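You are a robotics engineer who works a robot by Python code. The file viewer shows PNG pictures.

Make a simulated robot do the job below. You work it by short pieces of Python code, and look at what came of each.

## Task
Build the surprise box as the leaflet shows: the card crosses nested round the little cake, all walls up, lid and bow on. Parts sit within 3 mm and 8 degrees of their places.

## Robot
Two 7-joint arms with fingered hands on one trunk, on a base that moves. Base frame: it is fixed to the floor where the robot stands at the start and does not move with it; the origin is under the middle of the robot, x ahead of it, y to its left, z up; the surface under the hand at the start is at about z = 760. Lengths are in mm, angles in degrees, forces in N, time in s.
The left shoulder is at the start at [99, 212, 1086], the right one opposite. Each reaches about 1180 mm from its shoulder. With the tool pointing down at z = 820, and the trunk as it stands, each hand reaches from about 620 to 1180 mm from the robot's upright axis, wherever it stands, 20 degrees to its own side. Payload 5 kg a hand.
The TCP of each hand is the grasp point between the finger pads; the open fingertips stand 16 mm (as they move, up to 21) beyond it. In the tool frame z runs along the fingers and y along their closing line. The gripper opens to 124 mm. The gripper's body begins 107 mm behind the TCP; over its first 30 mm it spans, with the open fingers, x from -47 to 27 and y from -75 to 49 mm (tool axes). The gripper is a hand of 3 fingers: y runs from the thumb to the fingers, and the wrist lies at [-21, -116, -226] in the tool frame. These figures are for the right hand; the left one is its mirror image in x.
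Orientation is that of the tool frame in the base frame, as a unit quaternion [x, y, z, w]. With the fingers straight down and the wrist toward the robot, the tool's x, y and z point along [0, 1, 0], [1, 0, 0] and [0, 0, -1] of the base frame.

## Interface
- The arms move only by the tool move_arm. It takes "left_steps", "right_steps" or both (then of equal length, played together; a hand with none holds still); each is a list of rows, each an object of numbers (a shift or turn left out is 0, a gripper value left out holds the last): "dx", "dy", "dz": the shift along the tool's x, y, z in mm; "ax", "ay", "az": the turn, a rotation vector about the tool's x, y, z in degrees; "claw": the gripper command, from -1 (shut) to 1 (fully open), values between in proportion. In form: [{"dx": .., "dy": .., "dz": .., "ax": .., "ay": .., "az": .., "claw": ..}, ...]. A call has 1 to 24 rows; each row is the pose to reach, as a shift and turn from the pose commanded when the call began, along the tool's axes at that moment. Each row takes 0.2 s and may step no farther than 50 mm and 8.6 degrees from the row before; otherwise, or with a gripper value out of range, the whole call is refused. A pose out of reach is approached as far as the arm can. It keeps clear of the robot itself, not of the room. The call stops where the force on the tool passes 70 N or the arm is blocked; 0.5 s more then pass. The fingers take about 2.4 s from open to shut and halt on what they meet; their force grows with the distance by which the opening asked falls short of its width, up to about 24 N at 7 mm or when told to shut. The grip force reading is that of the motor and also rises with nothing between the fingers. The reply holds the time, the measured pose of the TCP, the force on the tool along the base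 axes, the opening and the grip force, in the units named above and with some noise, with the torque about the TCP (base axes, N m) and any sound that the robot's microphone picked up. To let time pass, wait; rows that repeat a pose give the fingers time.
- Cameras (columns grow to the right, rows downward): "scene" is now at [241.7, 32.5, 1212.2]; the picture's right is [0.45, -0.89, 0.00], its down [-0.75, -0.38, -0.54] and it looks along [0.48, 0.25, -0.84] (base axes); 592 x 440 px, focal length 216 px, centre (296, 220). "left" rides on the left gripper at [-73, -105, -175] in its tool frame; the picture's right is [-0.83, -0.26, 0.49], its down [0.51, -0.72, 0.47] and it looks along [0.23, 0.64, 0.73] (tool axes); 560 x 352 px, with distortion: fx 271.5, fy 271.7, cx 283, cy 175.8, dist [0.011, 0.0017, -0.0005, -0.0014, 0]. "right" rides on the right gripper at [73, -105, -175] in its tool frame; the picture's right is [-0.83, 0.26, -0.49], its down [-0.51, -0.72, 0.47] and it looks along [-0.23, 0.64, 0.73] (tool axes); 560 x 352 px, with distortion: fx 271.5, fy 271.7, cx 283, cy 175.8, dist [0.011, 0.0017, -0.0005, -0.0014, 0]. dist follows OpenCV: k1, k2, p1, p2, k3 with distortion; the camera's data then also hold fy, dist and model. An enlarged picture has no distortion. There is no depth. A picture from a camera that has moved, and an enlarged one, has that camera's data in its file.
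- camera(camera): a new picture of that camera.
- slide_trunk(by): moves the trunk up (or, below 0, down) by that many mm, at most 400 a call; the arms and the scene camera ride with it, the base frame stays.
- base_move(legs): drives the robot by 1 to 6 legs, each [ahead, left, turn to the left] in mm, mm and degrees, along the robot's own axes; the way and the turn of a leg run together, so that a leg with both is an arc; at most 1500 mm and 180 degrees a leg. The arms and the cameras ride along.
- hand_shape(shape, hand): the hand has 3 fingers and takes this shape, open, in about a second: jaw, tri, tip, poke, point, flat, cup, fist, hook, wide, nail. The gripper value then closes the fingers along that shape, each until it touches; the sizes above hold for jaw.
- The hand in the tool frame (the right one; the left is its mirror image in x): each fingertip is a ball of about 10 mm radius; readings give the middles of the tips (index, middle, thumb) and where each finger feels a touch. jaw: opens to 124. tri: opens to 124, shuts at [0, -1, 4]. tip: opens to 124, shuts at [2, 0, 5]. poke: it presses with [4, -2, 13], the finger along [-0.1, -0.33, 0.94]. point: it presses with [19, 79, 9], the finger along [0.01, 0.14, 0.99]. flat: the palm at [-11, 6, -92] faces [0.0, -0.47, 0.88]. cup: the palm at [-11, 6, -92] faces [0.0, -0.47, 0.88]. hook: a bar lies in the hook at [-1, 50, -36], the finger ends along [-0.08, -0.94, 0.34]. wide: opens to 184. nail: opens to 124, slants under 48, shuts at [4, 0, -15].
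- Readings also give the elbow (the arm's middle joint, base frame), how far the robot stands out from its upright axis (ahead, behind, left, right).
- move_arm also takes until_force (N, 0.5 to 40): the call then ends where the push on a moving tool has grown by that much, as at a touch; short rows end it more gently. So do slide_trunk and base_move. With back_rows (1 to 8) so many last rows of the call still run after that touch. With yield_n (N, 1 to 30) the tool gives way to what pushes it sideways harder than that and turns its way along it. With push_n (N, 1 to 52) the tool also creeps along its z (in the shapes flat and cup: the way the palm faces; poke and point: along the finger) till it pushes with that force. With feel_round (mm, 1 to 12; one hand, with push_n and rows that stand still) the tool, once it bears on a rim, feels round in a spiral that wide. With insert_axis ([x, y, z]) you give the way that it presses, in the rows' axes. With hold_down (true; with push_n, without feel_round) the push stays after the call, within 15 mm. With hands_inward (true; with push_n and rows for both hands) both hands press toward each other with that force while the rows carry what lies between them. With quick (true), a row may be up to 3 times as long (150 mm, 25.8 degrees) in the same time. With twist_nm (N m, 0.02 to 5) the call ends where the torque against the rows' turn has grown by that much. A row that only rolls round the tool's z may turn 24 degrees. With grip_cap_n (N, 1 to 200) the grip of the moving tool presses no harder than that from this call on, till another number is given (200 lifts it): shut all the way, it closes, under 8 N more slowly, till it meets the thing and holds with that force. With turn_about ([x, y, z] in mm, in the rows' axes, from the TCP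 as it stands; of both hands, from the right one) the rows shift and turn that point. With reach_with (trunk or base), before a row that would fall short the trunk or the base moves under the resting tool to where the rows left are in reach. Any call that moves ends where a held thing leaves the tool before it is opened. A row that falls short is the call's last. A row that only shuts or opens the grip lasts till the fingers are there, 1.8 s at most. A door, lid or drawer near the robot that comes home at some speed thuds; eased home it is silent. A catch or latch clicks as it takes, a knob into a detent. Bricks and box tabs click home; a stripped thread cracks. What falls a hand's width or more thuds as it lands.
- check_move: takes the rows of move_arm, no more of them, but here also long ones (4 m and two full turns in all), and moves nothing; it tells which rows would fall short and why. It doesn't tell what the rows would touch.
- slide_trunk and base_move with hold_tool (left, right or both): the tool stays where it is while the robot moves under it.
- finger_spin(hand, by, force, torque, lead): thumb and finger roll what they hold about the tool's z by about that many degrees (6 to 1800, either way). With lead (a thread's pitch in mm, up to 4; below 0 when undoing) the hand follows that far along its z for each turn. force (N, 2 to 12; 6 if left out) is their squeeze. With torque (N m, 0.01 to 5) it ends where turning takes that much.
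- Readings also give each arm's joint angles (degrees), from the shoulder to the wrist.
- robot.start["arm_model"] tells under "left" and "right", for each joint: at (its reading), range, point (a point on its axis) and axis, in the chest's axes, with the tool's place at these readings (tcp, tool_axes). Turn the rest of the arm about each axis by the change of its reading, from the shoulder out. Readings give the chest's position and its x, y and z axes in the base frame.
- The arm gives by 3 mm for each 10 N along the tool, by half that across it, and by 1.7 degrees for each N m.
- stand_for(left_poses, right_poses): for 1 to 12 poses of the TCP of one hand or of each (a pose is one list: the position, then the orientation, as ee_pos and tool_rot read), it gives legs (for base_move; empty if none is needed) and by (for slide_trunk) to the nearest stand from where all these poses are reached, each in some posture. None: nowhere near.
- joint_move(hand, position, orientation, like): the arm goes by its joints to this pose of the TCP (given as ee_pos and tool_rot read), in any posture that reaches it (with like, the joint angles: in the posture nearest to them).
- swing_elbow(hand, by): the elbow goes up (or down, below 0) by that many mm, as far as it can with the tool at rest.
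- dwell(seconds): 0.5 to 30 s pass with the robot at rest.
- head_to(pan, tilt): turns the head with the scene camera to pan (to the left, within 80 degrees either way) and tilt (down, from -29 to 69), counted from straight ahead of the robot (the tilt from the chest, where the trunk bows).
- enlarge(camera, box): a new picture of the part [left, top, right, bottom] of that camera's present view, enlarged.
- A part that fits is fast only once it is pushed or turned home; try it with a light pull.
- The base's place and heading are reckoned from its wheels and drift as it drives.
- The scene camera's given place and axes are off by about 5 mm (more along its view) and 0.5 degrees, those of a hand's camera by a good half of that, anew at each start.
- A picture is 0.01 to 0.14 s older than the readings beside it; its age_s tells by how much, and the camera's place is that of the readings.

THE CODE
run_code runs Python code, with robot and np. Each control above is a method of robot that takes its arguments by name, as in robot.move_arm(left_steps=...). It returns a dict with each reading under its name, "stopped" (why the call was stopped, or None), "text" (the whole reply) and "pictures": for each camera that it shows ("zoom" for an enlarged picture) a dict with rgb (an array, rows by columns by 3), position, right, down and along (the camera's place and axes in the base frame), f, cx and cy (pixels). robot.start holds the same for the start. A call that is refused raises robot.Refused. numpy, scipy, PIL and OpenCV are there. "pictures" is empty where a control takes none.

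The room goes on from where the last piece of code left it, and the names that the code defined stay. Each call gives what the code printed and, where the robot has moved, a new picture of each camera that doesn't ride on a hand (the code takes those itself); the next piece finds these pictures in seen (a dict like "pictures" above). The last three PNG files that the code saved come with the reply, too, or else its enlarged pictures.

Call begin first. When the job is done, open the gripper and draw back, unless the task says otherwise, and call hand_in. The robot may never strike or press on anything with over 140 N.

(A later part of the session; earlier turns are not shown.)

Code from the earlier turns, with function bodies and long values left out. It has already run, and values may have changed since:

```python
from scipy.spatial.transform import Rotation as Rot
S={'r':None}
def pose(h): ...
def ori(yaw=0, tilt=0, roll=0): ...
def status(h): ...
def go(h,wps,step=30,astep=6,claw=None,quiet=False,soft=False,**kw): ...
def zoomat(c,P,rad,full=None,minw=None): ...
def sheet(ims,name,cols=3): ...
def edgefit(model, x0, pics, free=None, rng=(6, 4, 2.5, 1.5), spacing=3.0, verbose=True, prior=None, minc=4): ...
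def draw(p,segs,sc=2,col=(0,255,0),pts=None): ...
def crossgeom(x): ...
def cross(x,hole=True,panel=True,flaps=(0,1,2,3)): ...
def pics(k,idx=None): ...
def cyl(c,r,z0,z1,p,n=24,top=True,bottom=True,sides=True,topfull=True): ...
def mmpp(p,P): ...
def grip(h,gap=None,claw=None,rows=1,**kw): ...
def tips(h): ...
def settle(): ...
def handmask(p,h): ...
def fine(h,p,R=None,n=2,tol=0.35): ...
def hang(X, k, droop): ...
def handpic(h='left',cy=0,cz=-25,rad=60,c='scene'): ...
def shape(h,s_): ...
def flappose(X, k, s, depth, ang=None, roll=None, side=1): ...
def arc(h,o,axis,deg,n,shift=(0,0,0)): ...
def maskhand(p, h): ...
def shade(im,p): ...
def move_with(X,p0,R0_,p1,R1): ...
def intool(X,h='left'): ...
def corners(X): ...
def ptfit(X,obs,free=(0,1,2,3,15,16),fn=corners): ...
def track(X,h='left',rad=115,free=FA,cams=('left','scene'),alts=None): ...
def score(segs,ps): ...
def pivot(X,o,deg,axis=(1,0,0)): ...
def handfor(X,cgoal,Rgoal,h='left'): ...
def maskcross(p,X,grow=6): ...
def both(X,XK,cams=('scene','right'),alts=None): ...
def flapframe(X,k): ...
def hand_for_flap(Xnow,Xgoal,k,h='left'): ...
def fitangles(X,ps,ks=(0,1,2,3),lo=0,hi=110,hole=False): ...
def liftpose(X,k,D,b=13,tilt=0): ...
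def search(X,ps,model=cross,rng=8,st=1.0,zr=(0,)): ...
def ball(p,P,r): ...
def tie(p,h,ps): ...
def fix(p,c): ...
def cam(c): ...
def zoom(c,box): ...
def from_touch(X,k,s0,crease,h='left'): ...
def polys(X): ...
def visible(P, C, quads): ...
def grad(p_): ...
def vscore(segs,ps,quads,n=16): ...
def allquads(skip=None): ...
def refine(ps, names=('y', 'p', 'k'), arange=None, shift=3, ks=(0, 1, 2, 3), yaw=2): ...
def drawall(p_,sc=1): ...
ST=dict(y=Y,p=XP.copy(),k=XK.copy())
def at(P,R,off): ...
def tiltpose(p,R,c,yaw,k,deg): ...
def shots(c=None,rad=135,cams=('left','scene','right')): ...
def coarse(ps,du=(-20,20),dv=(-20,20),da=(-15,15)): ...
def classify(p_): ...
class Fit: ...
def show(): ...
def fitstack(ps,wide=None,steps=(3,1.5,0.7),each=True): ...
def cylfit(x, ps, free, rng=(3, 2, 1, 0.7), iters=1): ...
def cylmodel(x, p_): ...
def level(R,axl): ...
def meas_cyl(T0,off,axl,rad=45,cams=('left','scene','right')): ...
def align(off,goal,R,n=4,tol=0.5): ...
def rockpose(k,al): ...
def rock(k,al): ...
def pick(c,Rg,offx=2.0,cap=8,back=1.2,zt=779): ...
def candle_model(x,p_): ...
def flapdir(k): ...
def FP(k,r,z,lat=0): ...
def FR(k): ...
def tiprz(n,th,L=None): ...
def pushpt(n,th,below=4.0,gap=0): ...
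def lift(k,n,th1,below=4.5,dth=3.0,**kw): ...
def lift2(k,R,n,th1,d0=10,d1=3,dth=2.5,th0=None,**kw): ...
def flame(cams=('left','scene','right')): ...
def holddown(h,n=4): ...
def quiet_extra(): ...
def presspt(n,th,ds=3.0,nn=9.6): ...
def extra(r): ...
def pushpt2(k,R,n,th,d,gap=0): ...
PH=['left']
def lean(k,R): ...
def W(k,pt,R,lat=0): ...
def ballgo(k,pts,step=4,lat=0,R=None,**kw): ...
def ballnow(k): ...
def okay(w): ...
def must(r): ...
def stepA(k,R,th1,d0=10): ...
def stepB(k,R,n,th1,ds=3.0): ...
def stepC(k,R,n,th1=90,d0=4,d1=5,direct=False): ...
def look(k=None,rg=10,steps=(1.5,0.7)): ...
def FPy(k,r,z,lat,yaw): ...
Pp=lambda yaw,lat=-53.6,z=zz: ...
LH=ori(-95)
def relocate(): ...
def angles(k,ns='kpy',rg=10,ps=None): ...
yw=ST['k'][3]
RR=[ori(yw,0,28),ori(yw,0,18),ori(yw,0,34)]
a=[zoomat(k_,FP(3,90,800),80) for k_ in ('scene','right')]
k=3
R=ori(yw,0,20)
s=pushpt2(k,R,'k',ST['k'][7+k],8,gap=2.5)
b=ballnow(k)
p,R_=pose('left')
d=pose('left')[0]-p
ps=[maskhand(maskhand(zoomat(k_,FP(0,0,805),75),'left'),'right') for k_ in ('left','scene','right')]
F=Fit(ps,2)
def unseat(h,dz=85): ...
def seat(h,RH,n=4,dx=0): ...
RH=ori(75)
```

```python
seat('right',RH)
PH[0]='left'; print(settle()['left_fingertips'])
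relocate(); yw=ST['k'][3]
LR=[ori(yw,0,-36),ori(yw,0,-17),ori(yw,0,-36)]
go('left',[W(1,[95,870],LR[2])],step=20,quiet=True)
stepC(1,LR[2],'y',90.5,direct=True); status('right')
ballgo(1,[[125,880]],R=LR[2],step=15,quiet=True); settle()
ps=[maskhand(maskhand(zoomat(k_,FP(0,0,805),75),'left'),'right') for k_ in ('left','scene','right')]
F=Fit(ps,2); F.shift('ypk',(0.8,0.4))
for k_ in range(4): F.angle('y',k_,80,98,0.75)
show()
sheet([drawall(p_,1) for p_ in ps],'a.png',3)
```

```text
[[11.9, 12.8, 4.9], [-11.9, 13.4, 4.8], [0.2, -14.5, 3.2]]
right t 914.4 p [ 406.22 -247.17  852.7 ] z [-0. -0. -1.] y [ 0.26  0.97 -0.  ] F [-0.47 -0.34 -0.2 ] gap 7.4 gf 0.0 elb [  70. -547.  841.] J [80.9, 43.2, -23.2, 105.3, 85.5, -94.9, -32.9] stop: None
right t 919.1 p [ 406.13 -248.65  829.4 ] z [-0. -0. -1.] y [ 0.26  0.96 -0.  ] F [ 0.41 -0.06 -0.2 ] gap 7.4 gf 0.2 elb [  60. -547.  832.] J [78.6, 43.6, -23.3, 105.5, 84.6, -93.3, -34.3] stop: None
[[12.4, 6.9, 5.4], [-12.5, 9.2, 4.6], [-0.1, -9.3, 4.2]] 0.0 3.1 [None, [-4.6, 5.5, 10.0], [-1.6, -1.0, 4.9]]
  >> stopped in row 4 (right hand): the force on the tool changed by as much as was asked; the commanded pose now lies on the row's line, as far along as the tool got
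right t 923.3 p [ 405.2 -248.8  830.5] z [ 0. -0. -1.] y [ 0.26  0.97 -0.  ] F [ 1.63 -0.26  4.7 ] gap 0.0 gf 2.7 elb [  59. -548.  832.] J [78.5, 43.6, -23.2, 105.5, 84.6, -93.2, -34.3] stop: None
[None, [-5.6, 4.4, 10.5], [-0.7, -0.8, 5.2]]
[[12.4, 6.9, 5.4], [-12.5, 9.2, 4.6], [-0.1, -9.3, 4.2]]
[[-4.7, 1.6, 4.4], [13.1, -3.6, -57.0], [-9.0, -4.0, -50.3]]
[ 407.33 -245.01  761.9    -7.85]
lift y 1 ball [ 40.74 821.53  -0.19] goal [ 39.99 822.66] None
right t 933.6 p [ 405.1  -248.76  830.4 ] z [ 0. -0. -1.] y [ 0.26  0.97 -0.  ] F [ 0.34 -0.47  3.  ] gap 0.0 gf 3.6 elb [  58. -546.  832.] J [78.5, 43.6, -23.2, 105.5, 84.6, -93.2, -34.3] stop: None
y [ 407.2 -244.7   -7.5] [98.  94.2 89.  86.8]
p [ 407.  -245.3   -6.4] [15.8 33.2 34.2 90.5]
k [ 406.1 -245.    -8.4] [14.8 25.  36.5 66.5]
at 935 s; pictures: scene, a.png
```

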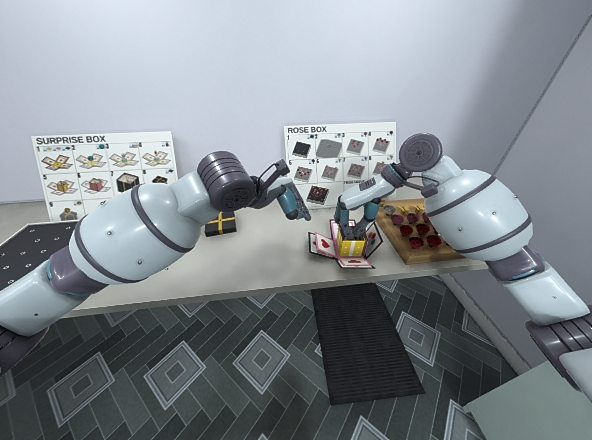

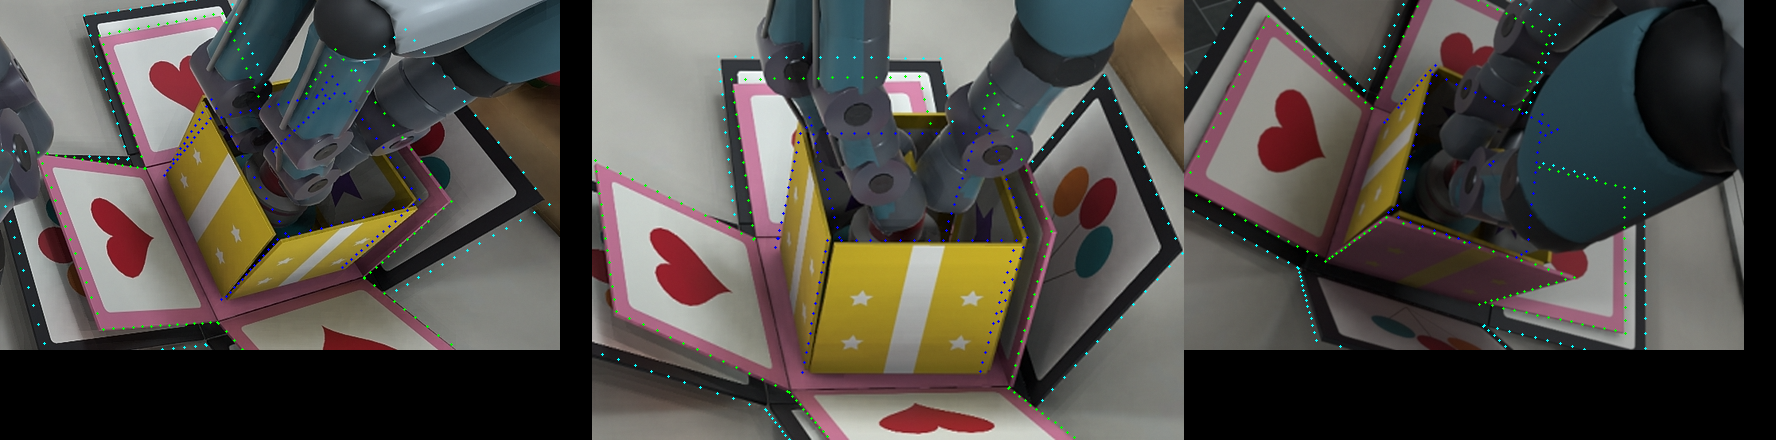

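```python
ST['y'][7:11]=[89,90.5,90,89.5]; ST['y'][1]-=0.8
angles(1,'kp',6)
stepB(1,LR[1],'k',20)
stepC(1,ori(yw,0,-30),'p',89.5,d0=3.5,d1=5); status('right')
ballgo(1,[[125,880]],R=LR[2],step=15,quiet=True); settle()
ps=angles(1,'kp',8)
sheet([drawall(p_,1) for p_ in ps],'a.png',3)
```

```text
angles 1 {'k': np.float64(23.0), 'p': np.float64(33.2), 'y': np.float64(90.5)}
over [113.91 808.8   -0.71] [114.76 808.43]
pressed [119.65 798.75   0.42] [119.91 799.53]
lift p 1 ball [ 49.44 831.65   0.64] goal [ 48.11 830.96] None
right t 950.2 p [ 405.5  -249.37  828.6 ] z [ 0. -0. -1.] y [ 0.26  0.97 -0.  ] F [-0.46 -0.57  3.5 ] gap 0.0 gf 2.3 elb [  59. -545.  833.] J [78.5, 43.6, -23.2, 105.6, 84.6, -93.2, -34.3] stop: None
angles 1 {'k': np.float64(19.0), 'p': np.float64(89.5), 'y': np.float64(90.5)}
at 952 s; pictures: scene, a.png
```

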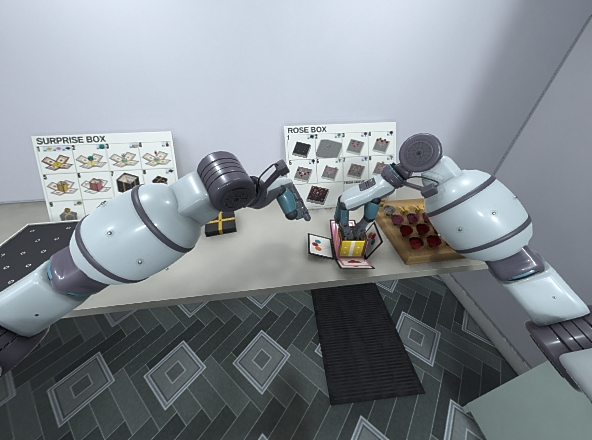

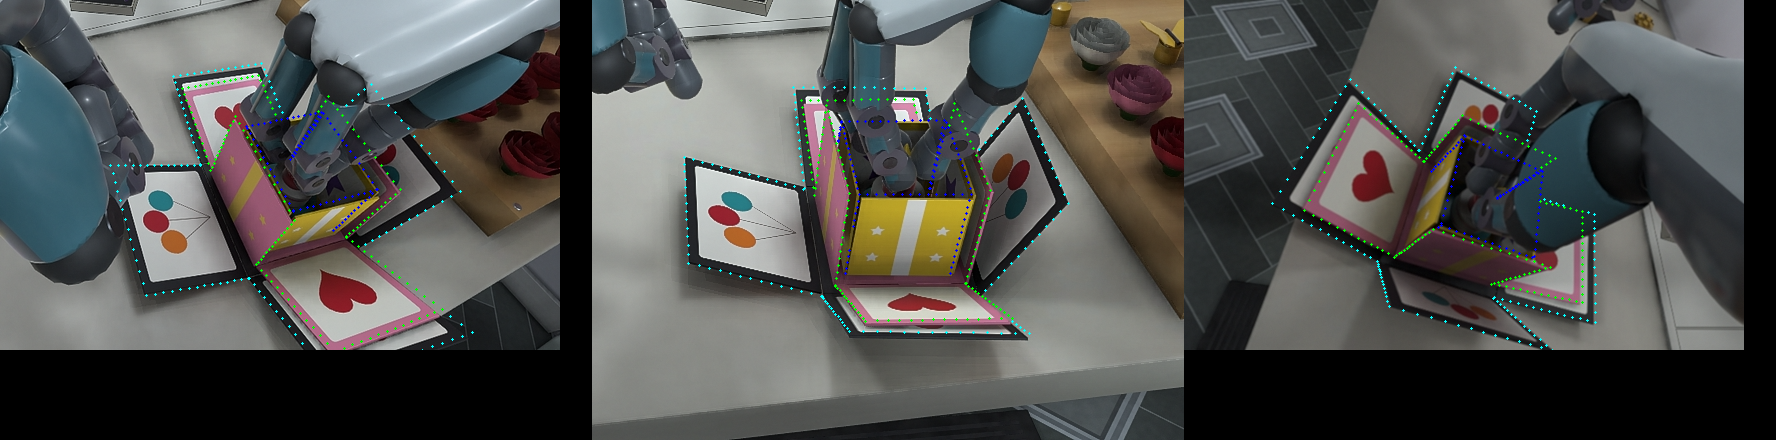

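```python
def relocate():
    ps=shots(rad=130); F=Fit(ps,3); old={n:ST[n][:4].copy() for n in ST}
    F.shift('pk',(1.5,0.7)); F=Fit(ps,2); F.shift('pk',(0.6,0.3))
    ST['y'][:4]+=ST['k'][:4]-old['k']; print('box',ST['k'][:4]); return ps
relocate(); angles(2,'kp',6); yw=ST['k'][3]
NR=[ori(yw-90,8,26),ori(yw-90,10,3),ori(yw-90,10,20)]
w=[W(1,[110,890],ori(-55,5,0),lat=90),W(2,[115,865],NR[1],lat=-20)]
print(okay(w+[W(2,[100,830],NR[1]),W(2,[119,800],NR[1]),W(2,[105,798],NR[2]),W(2,[47,831],NR[2])]))
go('left',w,step=20,astep=6,quiet=True)
stepB(2,NR[1],'k',20.5)
stepC(2,NR[2],'p',89.5,d0=3.5,d1=5); status('right')
go('left',[W(1,[120,890],ori(-55,5,0),lat=90),W(1,[135,885],ori(-30,0,-25),lat=20)],step=20,quiet=True); settle()
relocate(); ps=angles(2,'kp',8)
sheet([drawall(p_,1) for p_ in ps],'a.png',3)
```

```text
box [ 404.93 -244.61  761.9    -8.76]
angles 2 {'k': np.float64(35.5), 'p': np.float64(33.8), 'y': np.float64(90.0)}
ok
over [102.27 820.98   1.71] [103.03 822.52]
pressed [120.37 800.61  -1.98] [119.58 800.19]
lift p 2 ball [ 47.62 830.39   0.69] goal [ 48.11 830.96] None
right t 971.2 p [ 404.96 -249.35  827.2 ] z [ 0. -0. -1.] y [ 0.26  0.97 -0.  ] F [-0.16 -0.37  4.2 ] gap 0.0 gf 2.7 elb [  57. -547.  832.] J [78.5, 43.6, -23.2, 105.6, 84.6, -93.2, -34.3] stop: None
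box [ 406.13 -245.01  761.9    -8.76]
angles 2 {'k': np.float64(19.5), 'p': np.float64(90.5), 'y': np.float64(90.0)}
at 975 s; pictures: scene, a.png
```

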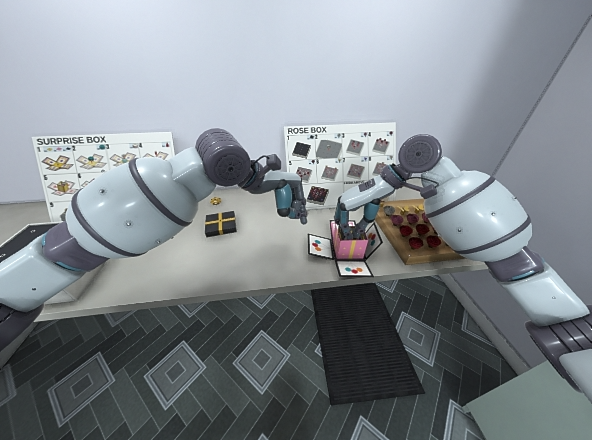

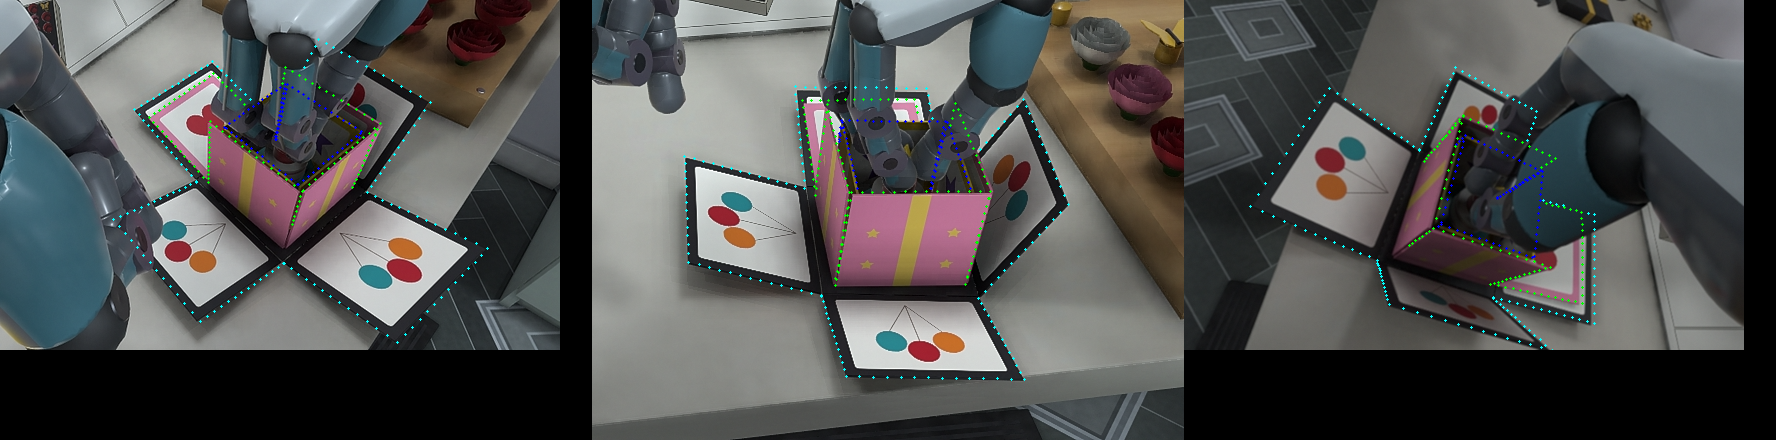

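```python
FRr=[ori(-66,0,-26),ori(-80,6,-12),ori(-80,6,-28)]
w=[W(0,[115,880],ori(-55,0,-26),lat=100)]
go('left',w,step=18,astep=6,quiet=True); settle()
relocate(); ps=angles(0,'kp',6)
sheet([drawall(p_,1) for p_ in ps],'b.png',3)
print(okay([W(0,[146,815],FRr[0]),W(0,[130,773],FRr[0]),W(0,[105,812],FRr[0]),W(0,[95,850],FRr[1]),W(0,[118,803],FRr[1]),W(0,[100,802],FRr[2]),W(0,[47,831],FRr[2])]))
go('left',[W(0,[140,840],FRr[0])],step=18,astep=6)
stepA(0,FRr[0],46,d0=6); status('right')
go('left',[W(0,[125,875],ori(-60,0,-26),lat=70)],step=18,astep=6,quiet=True); settle()
relocate(); ps=angles(0,'kp',12)
sheet([drawall(p_,1) for p_ in ps],'a.png',3)
```

```text
box [ 406.13 -245.31  761.9    -8.97]
angles 0 {'k': np.float64(12.8), 'p': np.float64(14.8), 'y': np.float64(89.0)}
ok
left t 980.2 p [ 549.1  -264.26  839.2 ] z [-0.4  -0.18 -0.9 ] y [ 0.41 -0.91 -0.  ] F [ 0.42 -0.29 -0.3 ] gap 0.0 gf 0.1 elb [267. 160. 964.] J [111.3, -0.4, -59.4, 49.2, 93.2, -74.9, -16.1] stop: None
  >> stopped in row 8 (left hand): the force on the tool changed by as much as was asked; the commanded pose now lies on the row's line, as far along as the tool got
Traceback (most recent call last):
  File "code152", line 8, in <module>
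    stepA(0,FRr[0],46,d0=6); status('right')
    ~~~~~^^^^^^^^^^^^^^^^^^
  File "code123", line 15, in stepA
    must(ballgo(k,[s],step=4,R=R,until_force=3,quiet=True)); settle(); print('under',ballnow(k),s)
    ~~~~^^^^^^^^^^^^^^^^^^^^^^^^^^^^^^^^^^^^^^^^^^^^^^^^^^^
  File "code123", line 11, in must
    if r['stopped']: raise Halt(r['stopped'])
                     ^^^^^^^^^^^^^^^^^^^^^^^^
Halt: stopped in row 8 (left hand): the force on the tool changed by as much as was asked; the commanded pose now lies on the row's line, as far along as the tool got
at 985 s; pictures: scene, b.png
```

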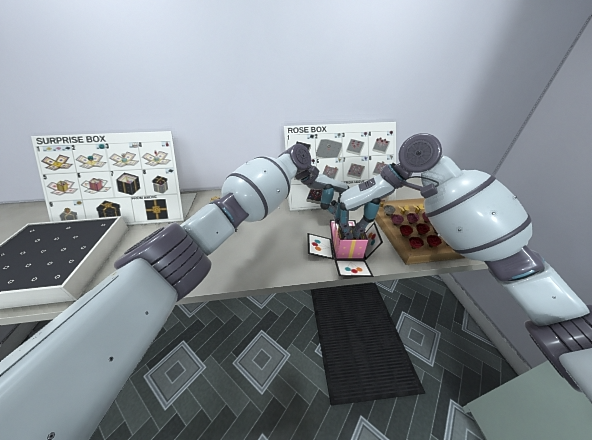

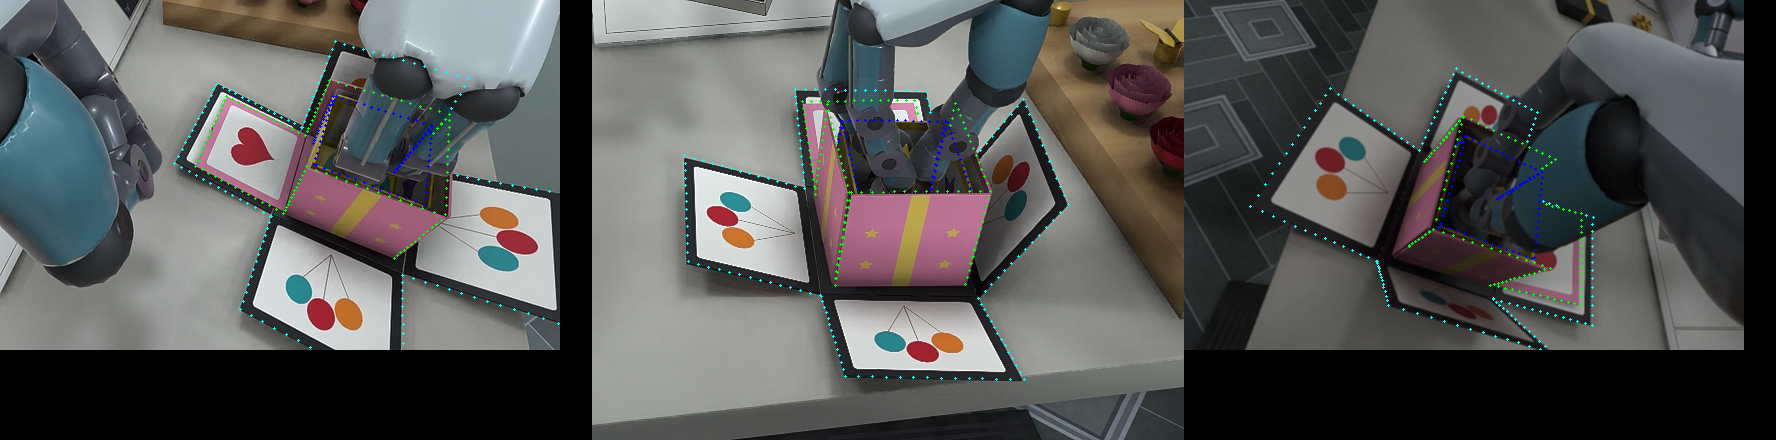

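```python
r=settle(); status('left'); print(ballnow(0),r.get('left_touch'))
ps=[maskhand(maskhand(zoomat(k_,FP(0,95,785),65),'left'),'right') for k_ in ('left','scene','right')]
angles(0,'kp',7,ps=ps)
sheet([drawall(p_,1) for p_ in ps],'a.png',3)
```

```text
left t 985.3 p [ 541.67 -264.36  773.5 ] z [-0.4  -0.18 -0.9 ] y [ 0.4  -0.91  0.01] F [-0.45  0.73 -0.1 ] gap 0.0 gf 0.1 elb [257. 169. 933.] J [107.7, 0.4, -62.3, 49.3, 94.1, -71.1, -19.0] stop: None
[132.82 772.39  -1.49] None
angles 0 {'k': np.float64(14.2), 'p': np.float64(14.2), 'y': np.float64(89.0)}
at 985 s; pictures: scene, a.png
```

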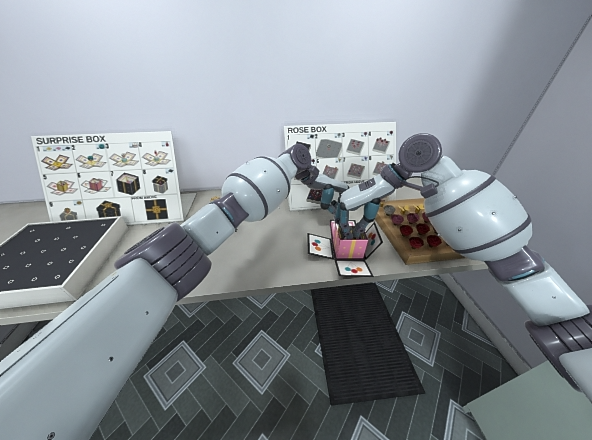

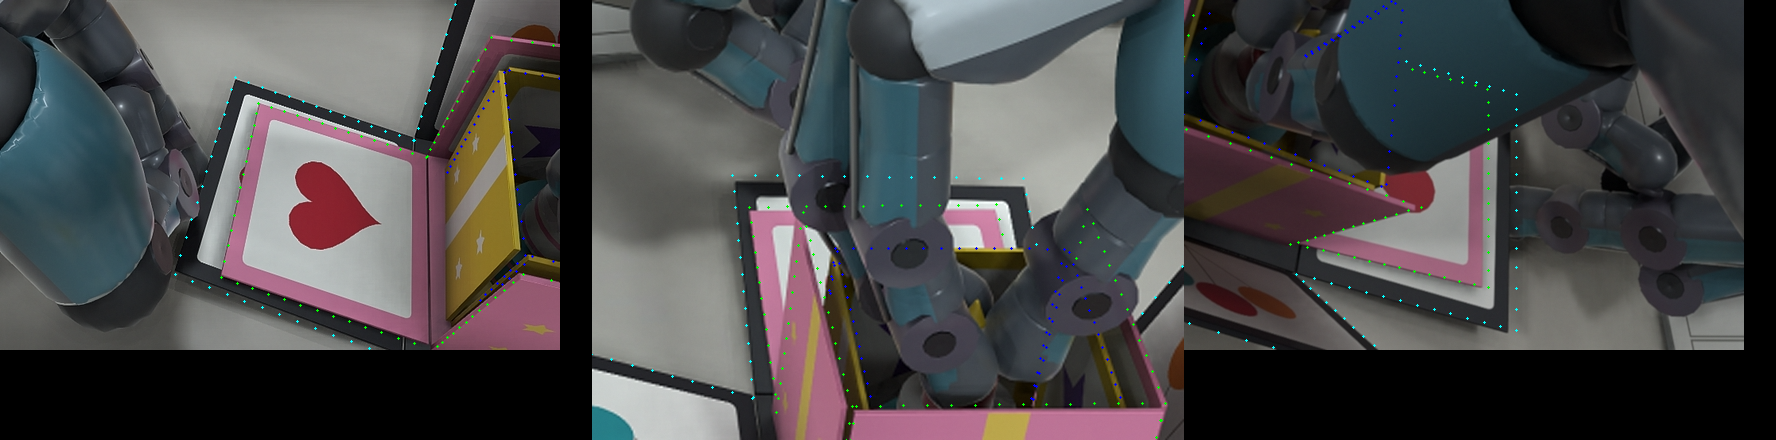

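```python
k=0; R=FRr[0]
must(ballgo(0,[[131,773.3],[128.5,773.6]],step=2,R=R,until_force=4,quiet=True)); settle(); print(ballnow(0), pushpt2(k,R,'k',16.5,6))
must(lift2(k,R,'k',47,d0=6,d1=6,th0=17,until_force=5))
b=ballnow(k); ballgo(k,[b[:2]+[9,1],b[:2]+[18,25]],step=6,R=R,quiet=True)
ST['k'][7]=46; ST['p'][7]=42
go('left',[W(0,[125,875],ori(-60,0,-26),lat=70)],step=18,astep=6,quiet=True); settle()
relocate(); ps=angles(0,'kp',12)
sheet([drawall(p_,1) for p_ in ps],'a.png',3); status('right')
```

```text
[128.99 773.05   1.74] [127.95 775.03]
lift k 0 ball [106.85 811.29   0.44] goal [105.63 811.1 ] None
box [ 406.73 -244.81  761.9    -9.46]
angles 0 {'k': np.float64(48.0), 'p': np.float64(46.0), 'y': np.float64(89.0)}
right t 994.5 p [ 406.46 -249.66  828.5 ] z [ 0. -0. -1.] y [ 0.26  0.97 -0.  ] F [0.84 0.95 3.5 ] gap 0.0 gf 2.8 elb [  62. -548.  829.] J [78.7, 43.6, -23.2, 105.6, 84.7, -93.3, -34.2] stop: None
at 994 s; pictures: scene, a.png
```

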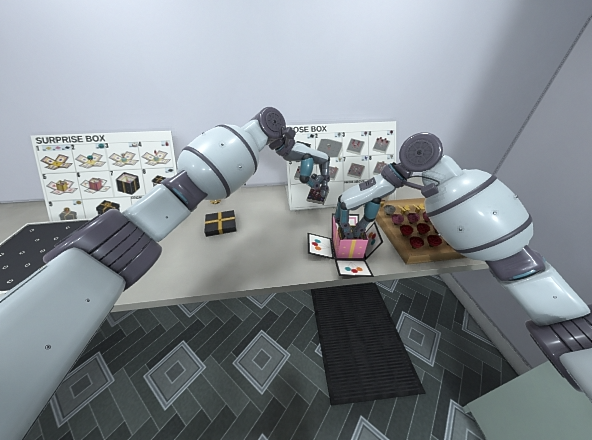

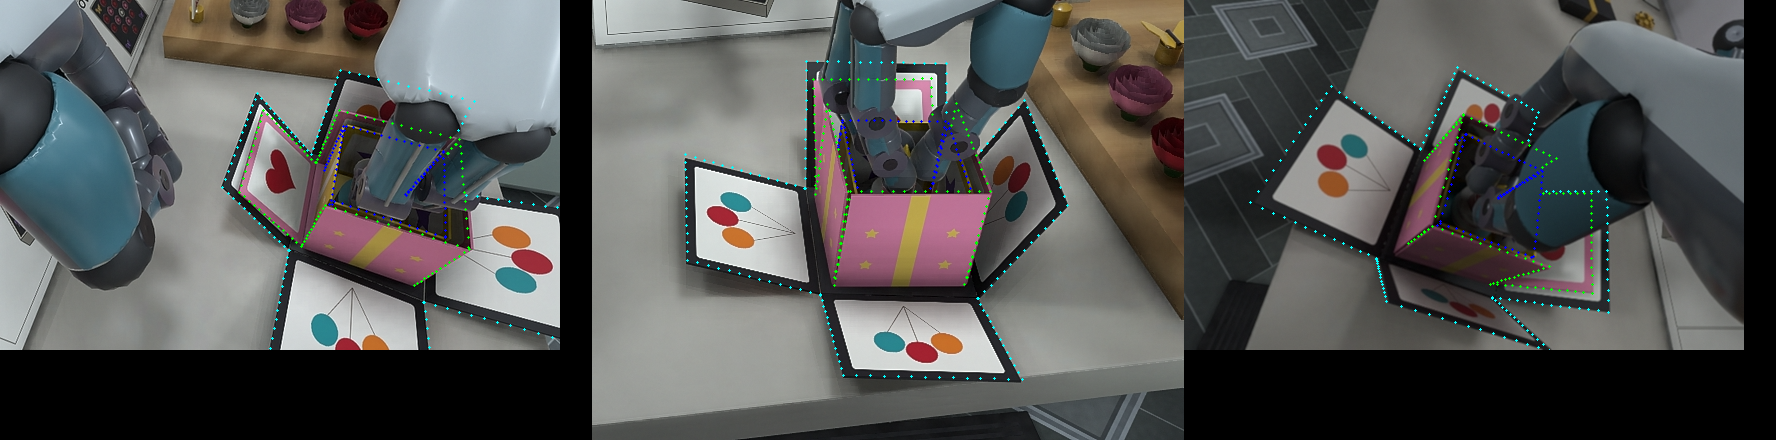

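```python
ST['p'][7]=45
go('left',[W(0,[105,865],FRr[1])],step=15,astep=5,quiet=True)
stepB(0,FRr[1],'k',27,ds=2)
stepC(0,FRr[2],'p',89.5,d0=4,d1=5); status('right')
go('left',[W(0,[125,880],ori(-60,0,-26),lat=70)],step=18,astep=6,quiet=True); settle()
relocate(); ps=angles(0,'kp',8)
c=[zoomat(k_,FP(0,0,820),60) for k_ in ('left','scene','right')]
sheet([drawall(p_,1) for p_ in ps]+c,'a.png',3)
```

```text
over [ 87.55 834.01   1.03] [ 87.91 832.94]
pressed [113.92 807.93   0.18] [113.87 807.98]
lift p 0 ball [ 46.46 829.4    0.16] goal [ 48.11 830.96] None
right t 1010.5 p [ 406.12 -249.19  828.2 ] z [-0. -0. -1.] y [ 0.26  0.96 -0.  ] F [0.22 0.01 3.8 ] gap 0.0 gf 3.4 elb [  62. -549.  827.] J [78.6, 43.6, -23.2, 105.7, 84.6, -93.2, -34.2] stop: None
box [ 405.93 -244.01  761.9    -9.67]
angles 0 {'k': np.float64(26.5), 'p': np.float64(92.0), 'y': np.float64(89.0)}
at 1012 s; pictures: scene, a.png
```

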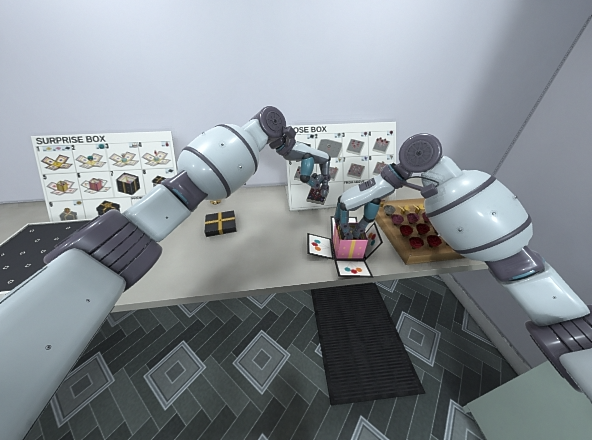

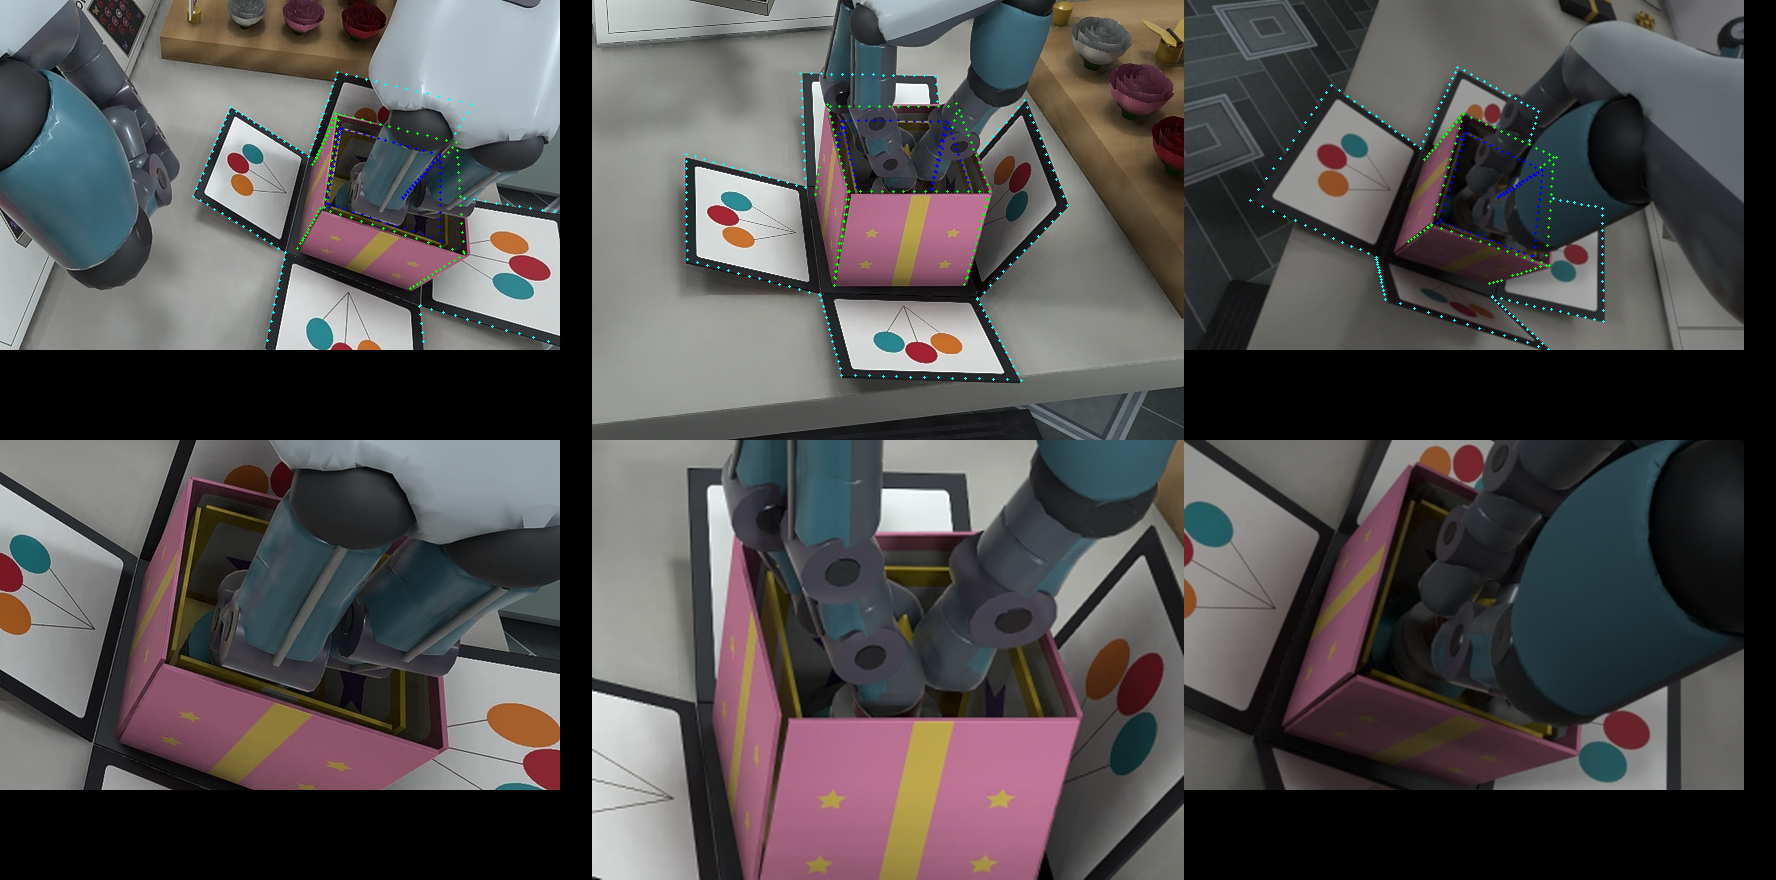

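```python
def stepK(k,R0,R1,th1=90,d0=7,mid=55):
    a_=lean(k,R0); s=pushpt2(k,R0,'k',ST['k'][7+k],d0,gap=3); s[1]=max(s[1],773.5)
    must(go(PH[0],[W(k,s+a_*28+[5,0],R0)],step=12,astep=5,quiet=True,until_force=5))
    must(ballgo(k,[s],step=4,R=R0,until_force=3,quiet=True)); settle(); print('under',ballnow(k),s)
    th0=ST['k'][7+k]; m=int((th1-th0)/2.5)+2; sl=Slerp([0,1],Rot.from_matrix([R0,R1])); w=[]
    for t in np.linspace(0,1,m):
        R=sl([min(1,t*1.5)]).as_matrix()[0]; pt=pushpt2(k,R,'k',th0+(th1-th0)*t,d0+(5-d0)*t); pt[1]=max(pt[1],773.5); w.append(W(k,pt,R))
    must(go(PH[0],w,step=6,until_force=5,quiet=True)); settle(); print('up',ballnow(k),pt)
    b=ballnow(k); ballgo(k,[b[:2]+[8,3],b[:2]+[40,32]],step=8,R=R1,quiet=True); settle(); ST['k'][7+k]=th1
from scipy.spatial.transform import Slerp
go('left',[W(0,[140,850],FRr[0])],step=18,astep=6,quiet=True)
stepK(0,FRr[0],FRr[2],89.5); status('right')
yw=ST['k'][3]; LR=[ori(yw,0,-38),ori(yw,0,-17),ori(yw,0,-32)]
go('left',[W(0,[125,885],ori(-55,0,-26),lat=90),W(1,[145,870],LR[0])],step=18,astep=6,quiet=True); settle()
relocate(); angles(1,'k',6)
stepK(1,LR[0],LR[2],89.5); status('right')
ballgo(1,[[130,885]],R=LR[2],step=15,quiet=True); settle()
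relocate(); ps=angles(1,'k',8); angles(0,'k',8,ps=ps)
sheet([drawall(p_,1) for p_ in ps],'a.png',3)
```

```text
under [124.81 787.2    1.38] [125.01 785.85]
up [ 56.27 837.9    0.35] [ 55.05 837.46]
right t 1027.8 p [ 406.16 -249.1   828.  ] z [-0. -0. -1.] y [ 0.26  0.97 -0.  ] F [-1.2   0.51  3.7 ] gap 0.0 gf 3.3 elb [  58. -549.  831.] J [78.5, 43.6, -23.3, 105.6, 84.6, -93.1, -34.3] stop: None
box [ 405.53 -243.61  761.9    -9.88]
angles 1 {'k': np.float64(18.0), 'p': np.float64(89.5), 'y': np.float64(90.5)}
under [128.53 773.49  -0.18] [128.44 774.1 ]
up [ 54.12 837.24   0.78] [ 55.05 837.46]
right t 1047.5 p [ 404.8 -248.2  828.1] z [-0. -0. -1.] y [ 0.26  0.96 -0.  ] F [-1.46 -0.36  3.4 ] gap 0.0 gf 3.0 elb [  59. -551.  833.] J [78.5, 43.6, -23.2, 105.7, 84.6, -93.2, -34.2] stop: None
box [ 405.53 -242.81  761.9   -10.09]
angles 1 {'k': np.float64(92.5), 'p': np.float64(89.5), 'y': np.float64(90.5)}
angles 0 {'k': np.float64(90.0), 'p': np.float64(92.0), 'y': np.float64(89.0)}
at 1049 s; pictures: scene, a.png
```

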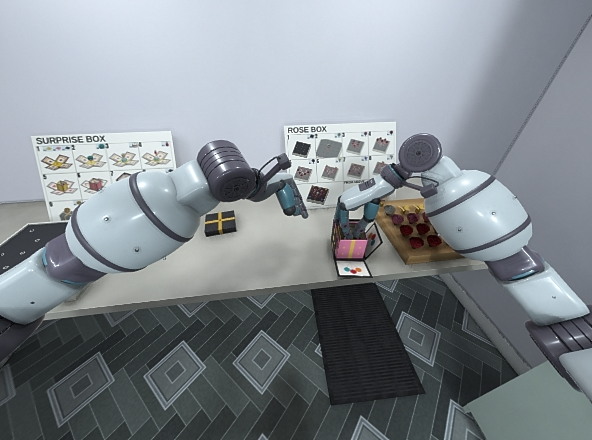

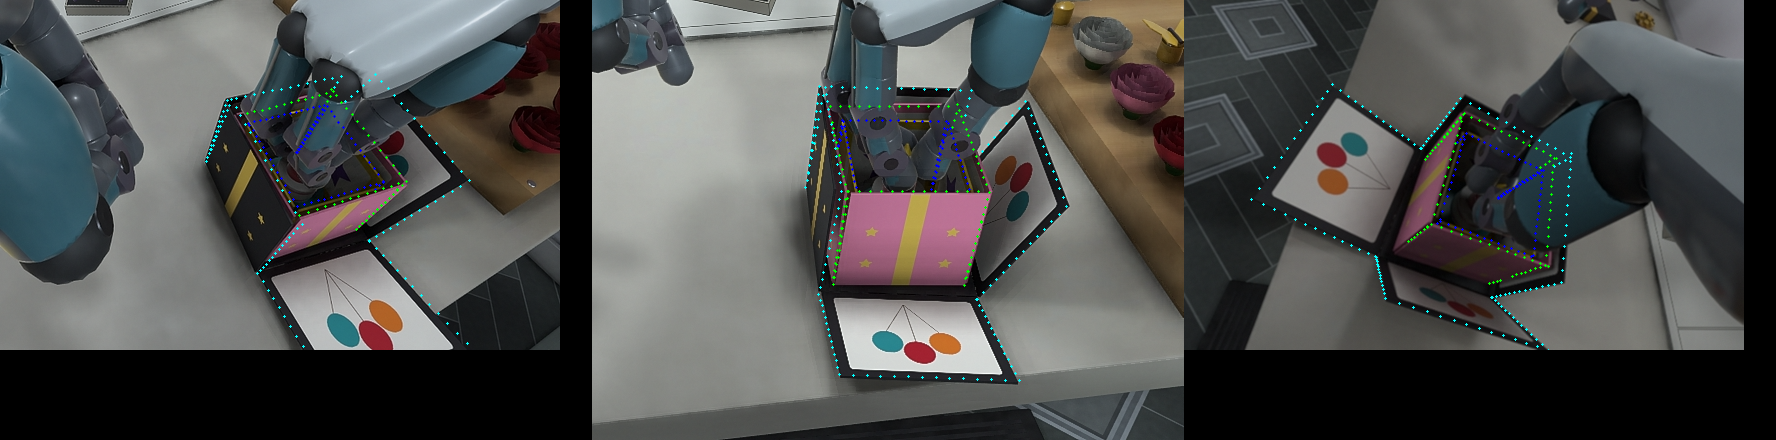

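```python
angles(2,'k',6,ps=ps); yw=ST['k'][3]
NR=[ori(yw-90,8,26),ori(yw-90,10,3),ori(yw-90,10,20)]
w=[W(1,[120,890],ori(-55,5,0),lat=90),W(2,[148,850],NR[0],lat=-20)]
print(okay(w+[W(2,[128,775],NR[0]),W(2,[55,837],NR[2])]))
go('left',w,step=20,astep=6,quiet=True)
stepK(2,NR[0],NR[2],89.5); status('right')
go('left',[W(1,[120,900],ori(-55,5,0),lat=90),W(1,[135,900],ori(-30,0,-25),lat=20)],step=20,quiet=True); settle()
relocate(); ps=angles(2,'k',8); angles(1,'k',5,ps=ps); angles(3,'k',8,ps=ps)
c=[zoomat(k_,FP(0,0,820),70) for k_ in ('left','scene','right')]
sheet([drawall(p_,1) for p_ in ps]+c,'a.png',3)
```

```text
angles 2 {'k': np.float64(18.5), 'p': np.float64(90.5), 'y': np.float64(90.0)}
ok
under [128.42 773.67  -0.41] [128.25 774.79]
up [ 55.09 836.03  -2.7 ] [ 55.05 837.46]
right t 1068.2 p [ 405.29 -248.84  828.3 ] z [ 0. -0. -1.] y [ 0.26  0.96 -0.  ] F [ 0.99 -0.75  4.7 ] gap 0.0 gf 2.7 elb [  58. -547.  829.] J [78.4, 43.6, -23.3, 105.6, 84.5, -93.1, -34.4] stop: None
box [ 406.23 -243.51  761.9   -10.58]
angles 2 {'k': np.float64(91.5), 'p': np.float64(90.5), 'y': np.float64(90.0)}
angles 1 {'k': np.float64(92.0), 'p': np.float64(89.5), 'y': np.float64(90.5)}
angles 3 {'k': np.float64(66.5), 'p': np.float64(90.5), 'y': np.float64(89.5)}
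at 1072 s; pictures: scene, a.png
```

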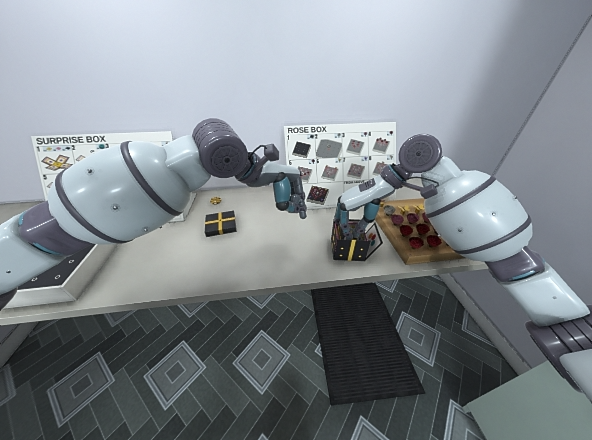

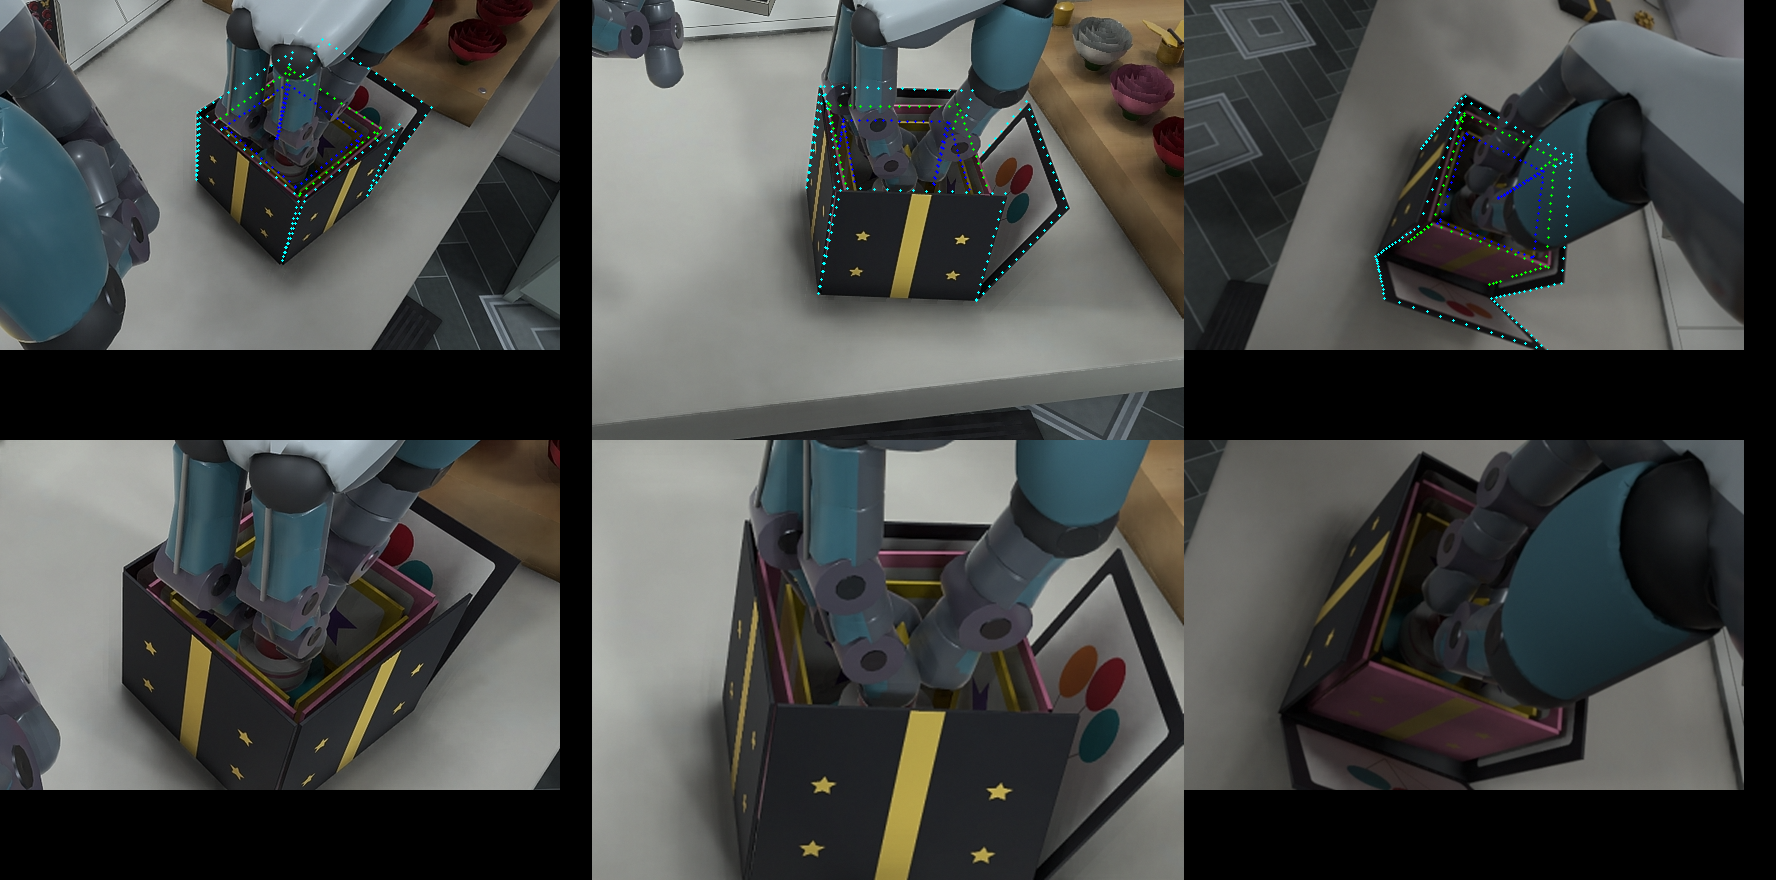

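```python
unseat('right',dz=95)
go('right',[(np.array([400,-330,950.]),ori(30,0,10))],step=18,astep=6); shape('right','poke'); settle()
go('left',[W(1,[100,930],ori(-30,0,-15),lat=0)],step=20,quiet=True); settle()
relocate()
ps=[maskhand(maskhand(zoomat(k_,FP(0,0,820),70),'left'),'right') for k_ in ('left','scene','right')]
sheet(ps+[drawall(p_,1) for p_ in ps],'a.png',3); print(S['r']['right_fingertips'])
```

```text
[[12.4, 13.5, 4.7], [-12.7, 12.7, 4.3], [-0.4, -13.6, 3.0]] [[5.8, 14.9, 13.0], [-6.3, 10.2, 12.2], None]
right t 1078.1 p [ 402.61 -248.25  924.1 ] z [-0. -0. -1.] y [ 0.26  0.96 -0.  ] F [ 0.21 -0.52 -1.  ] gap 6.3 gf 0.0 elb [ 103. -547.  875.] J [87.7, 42.8, -22.7, 105.2, 88.9, -99.6, -28.5] stop: None
right t 1081.3 p [ 400.83 -329.73  949.  ] z [-0.09  0.15 -0.98] y [ 0.86  0.5  -0.  ] F [ 0.01 -0.22 -0.3 ] gap 6.3 gf 0.1 elb [  33. -601.  887.] J [81.2, 52.6, -14.4, 110.9, 79.3, -93.3, 9.4] stop: None
box [ 408.03 -240.21  761.9    -9.18]
[[5.9, -4.8, 1.9], [-13.0, -4.6, -55.8], [21.9, 2.6, -43.5]]
at 1086 s; pictures: scene, a.png
```

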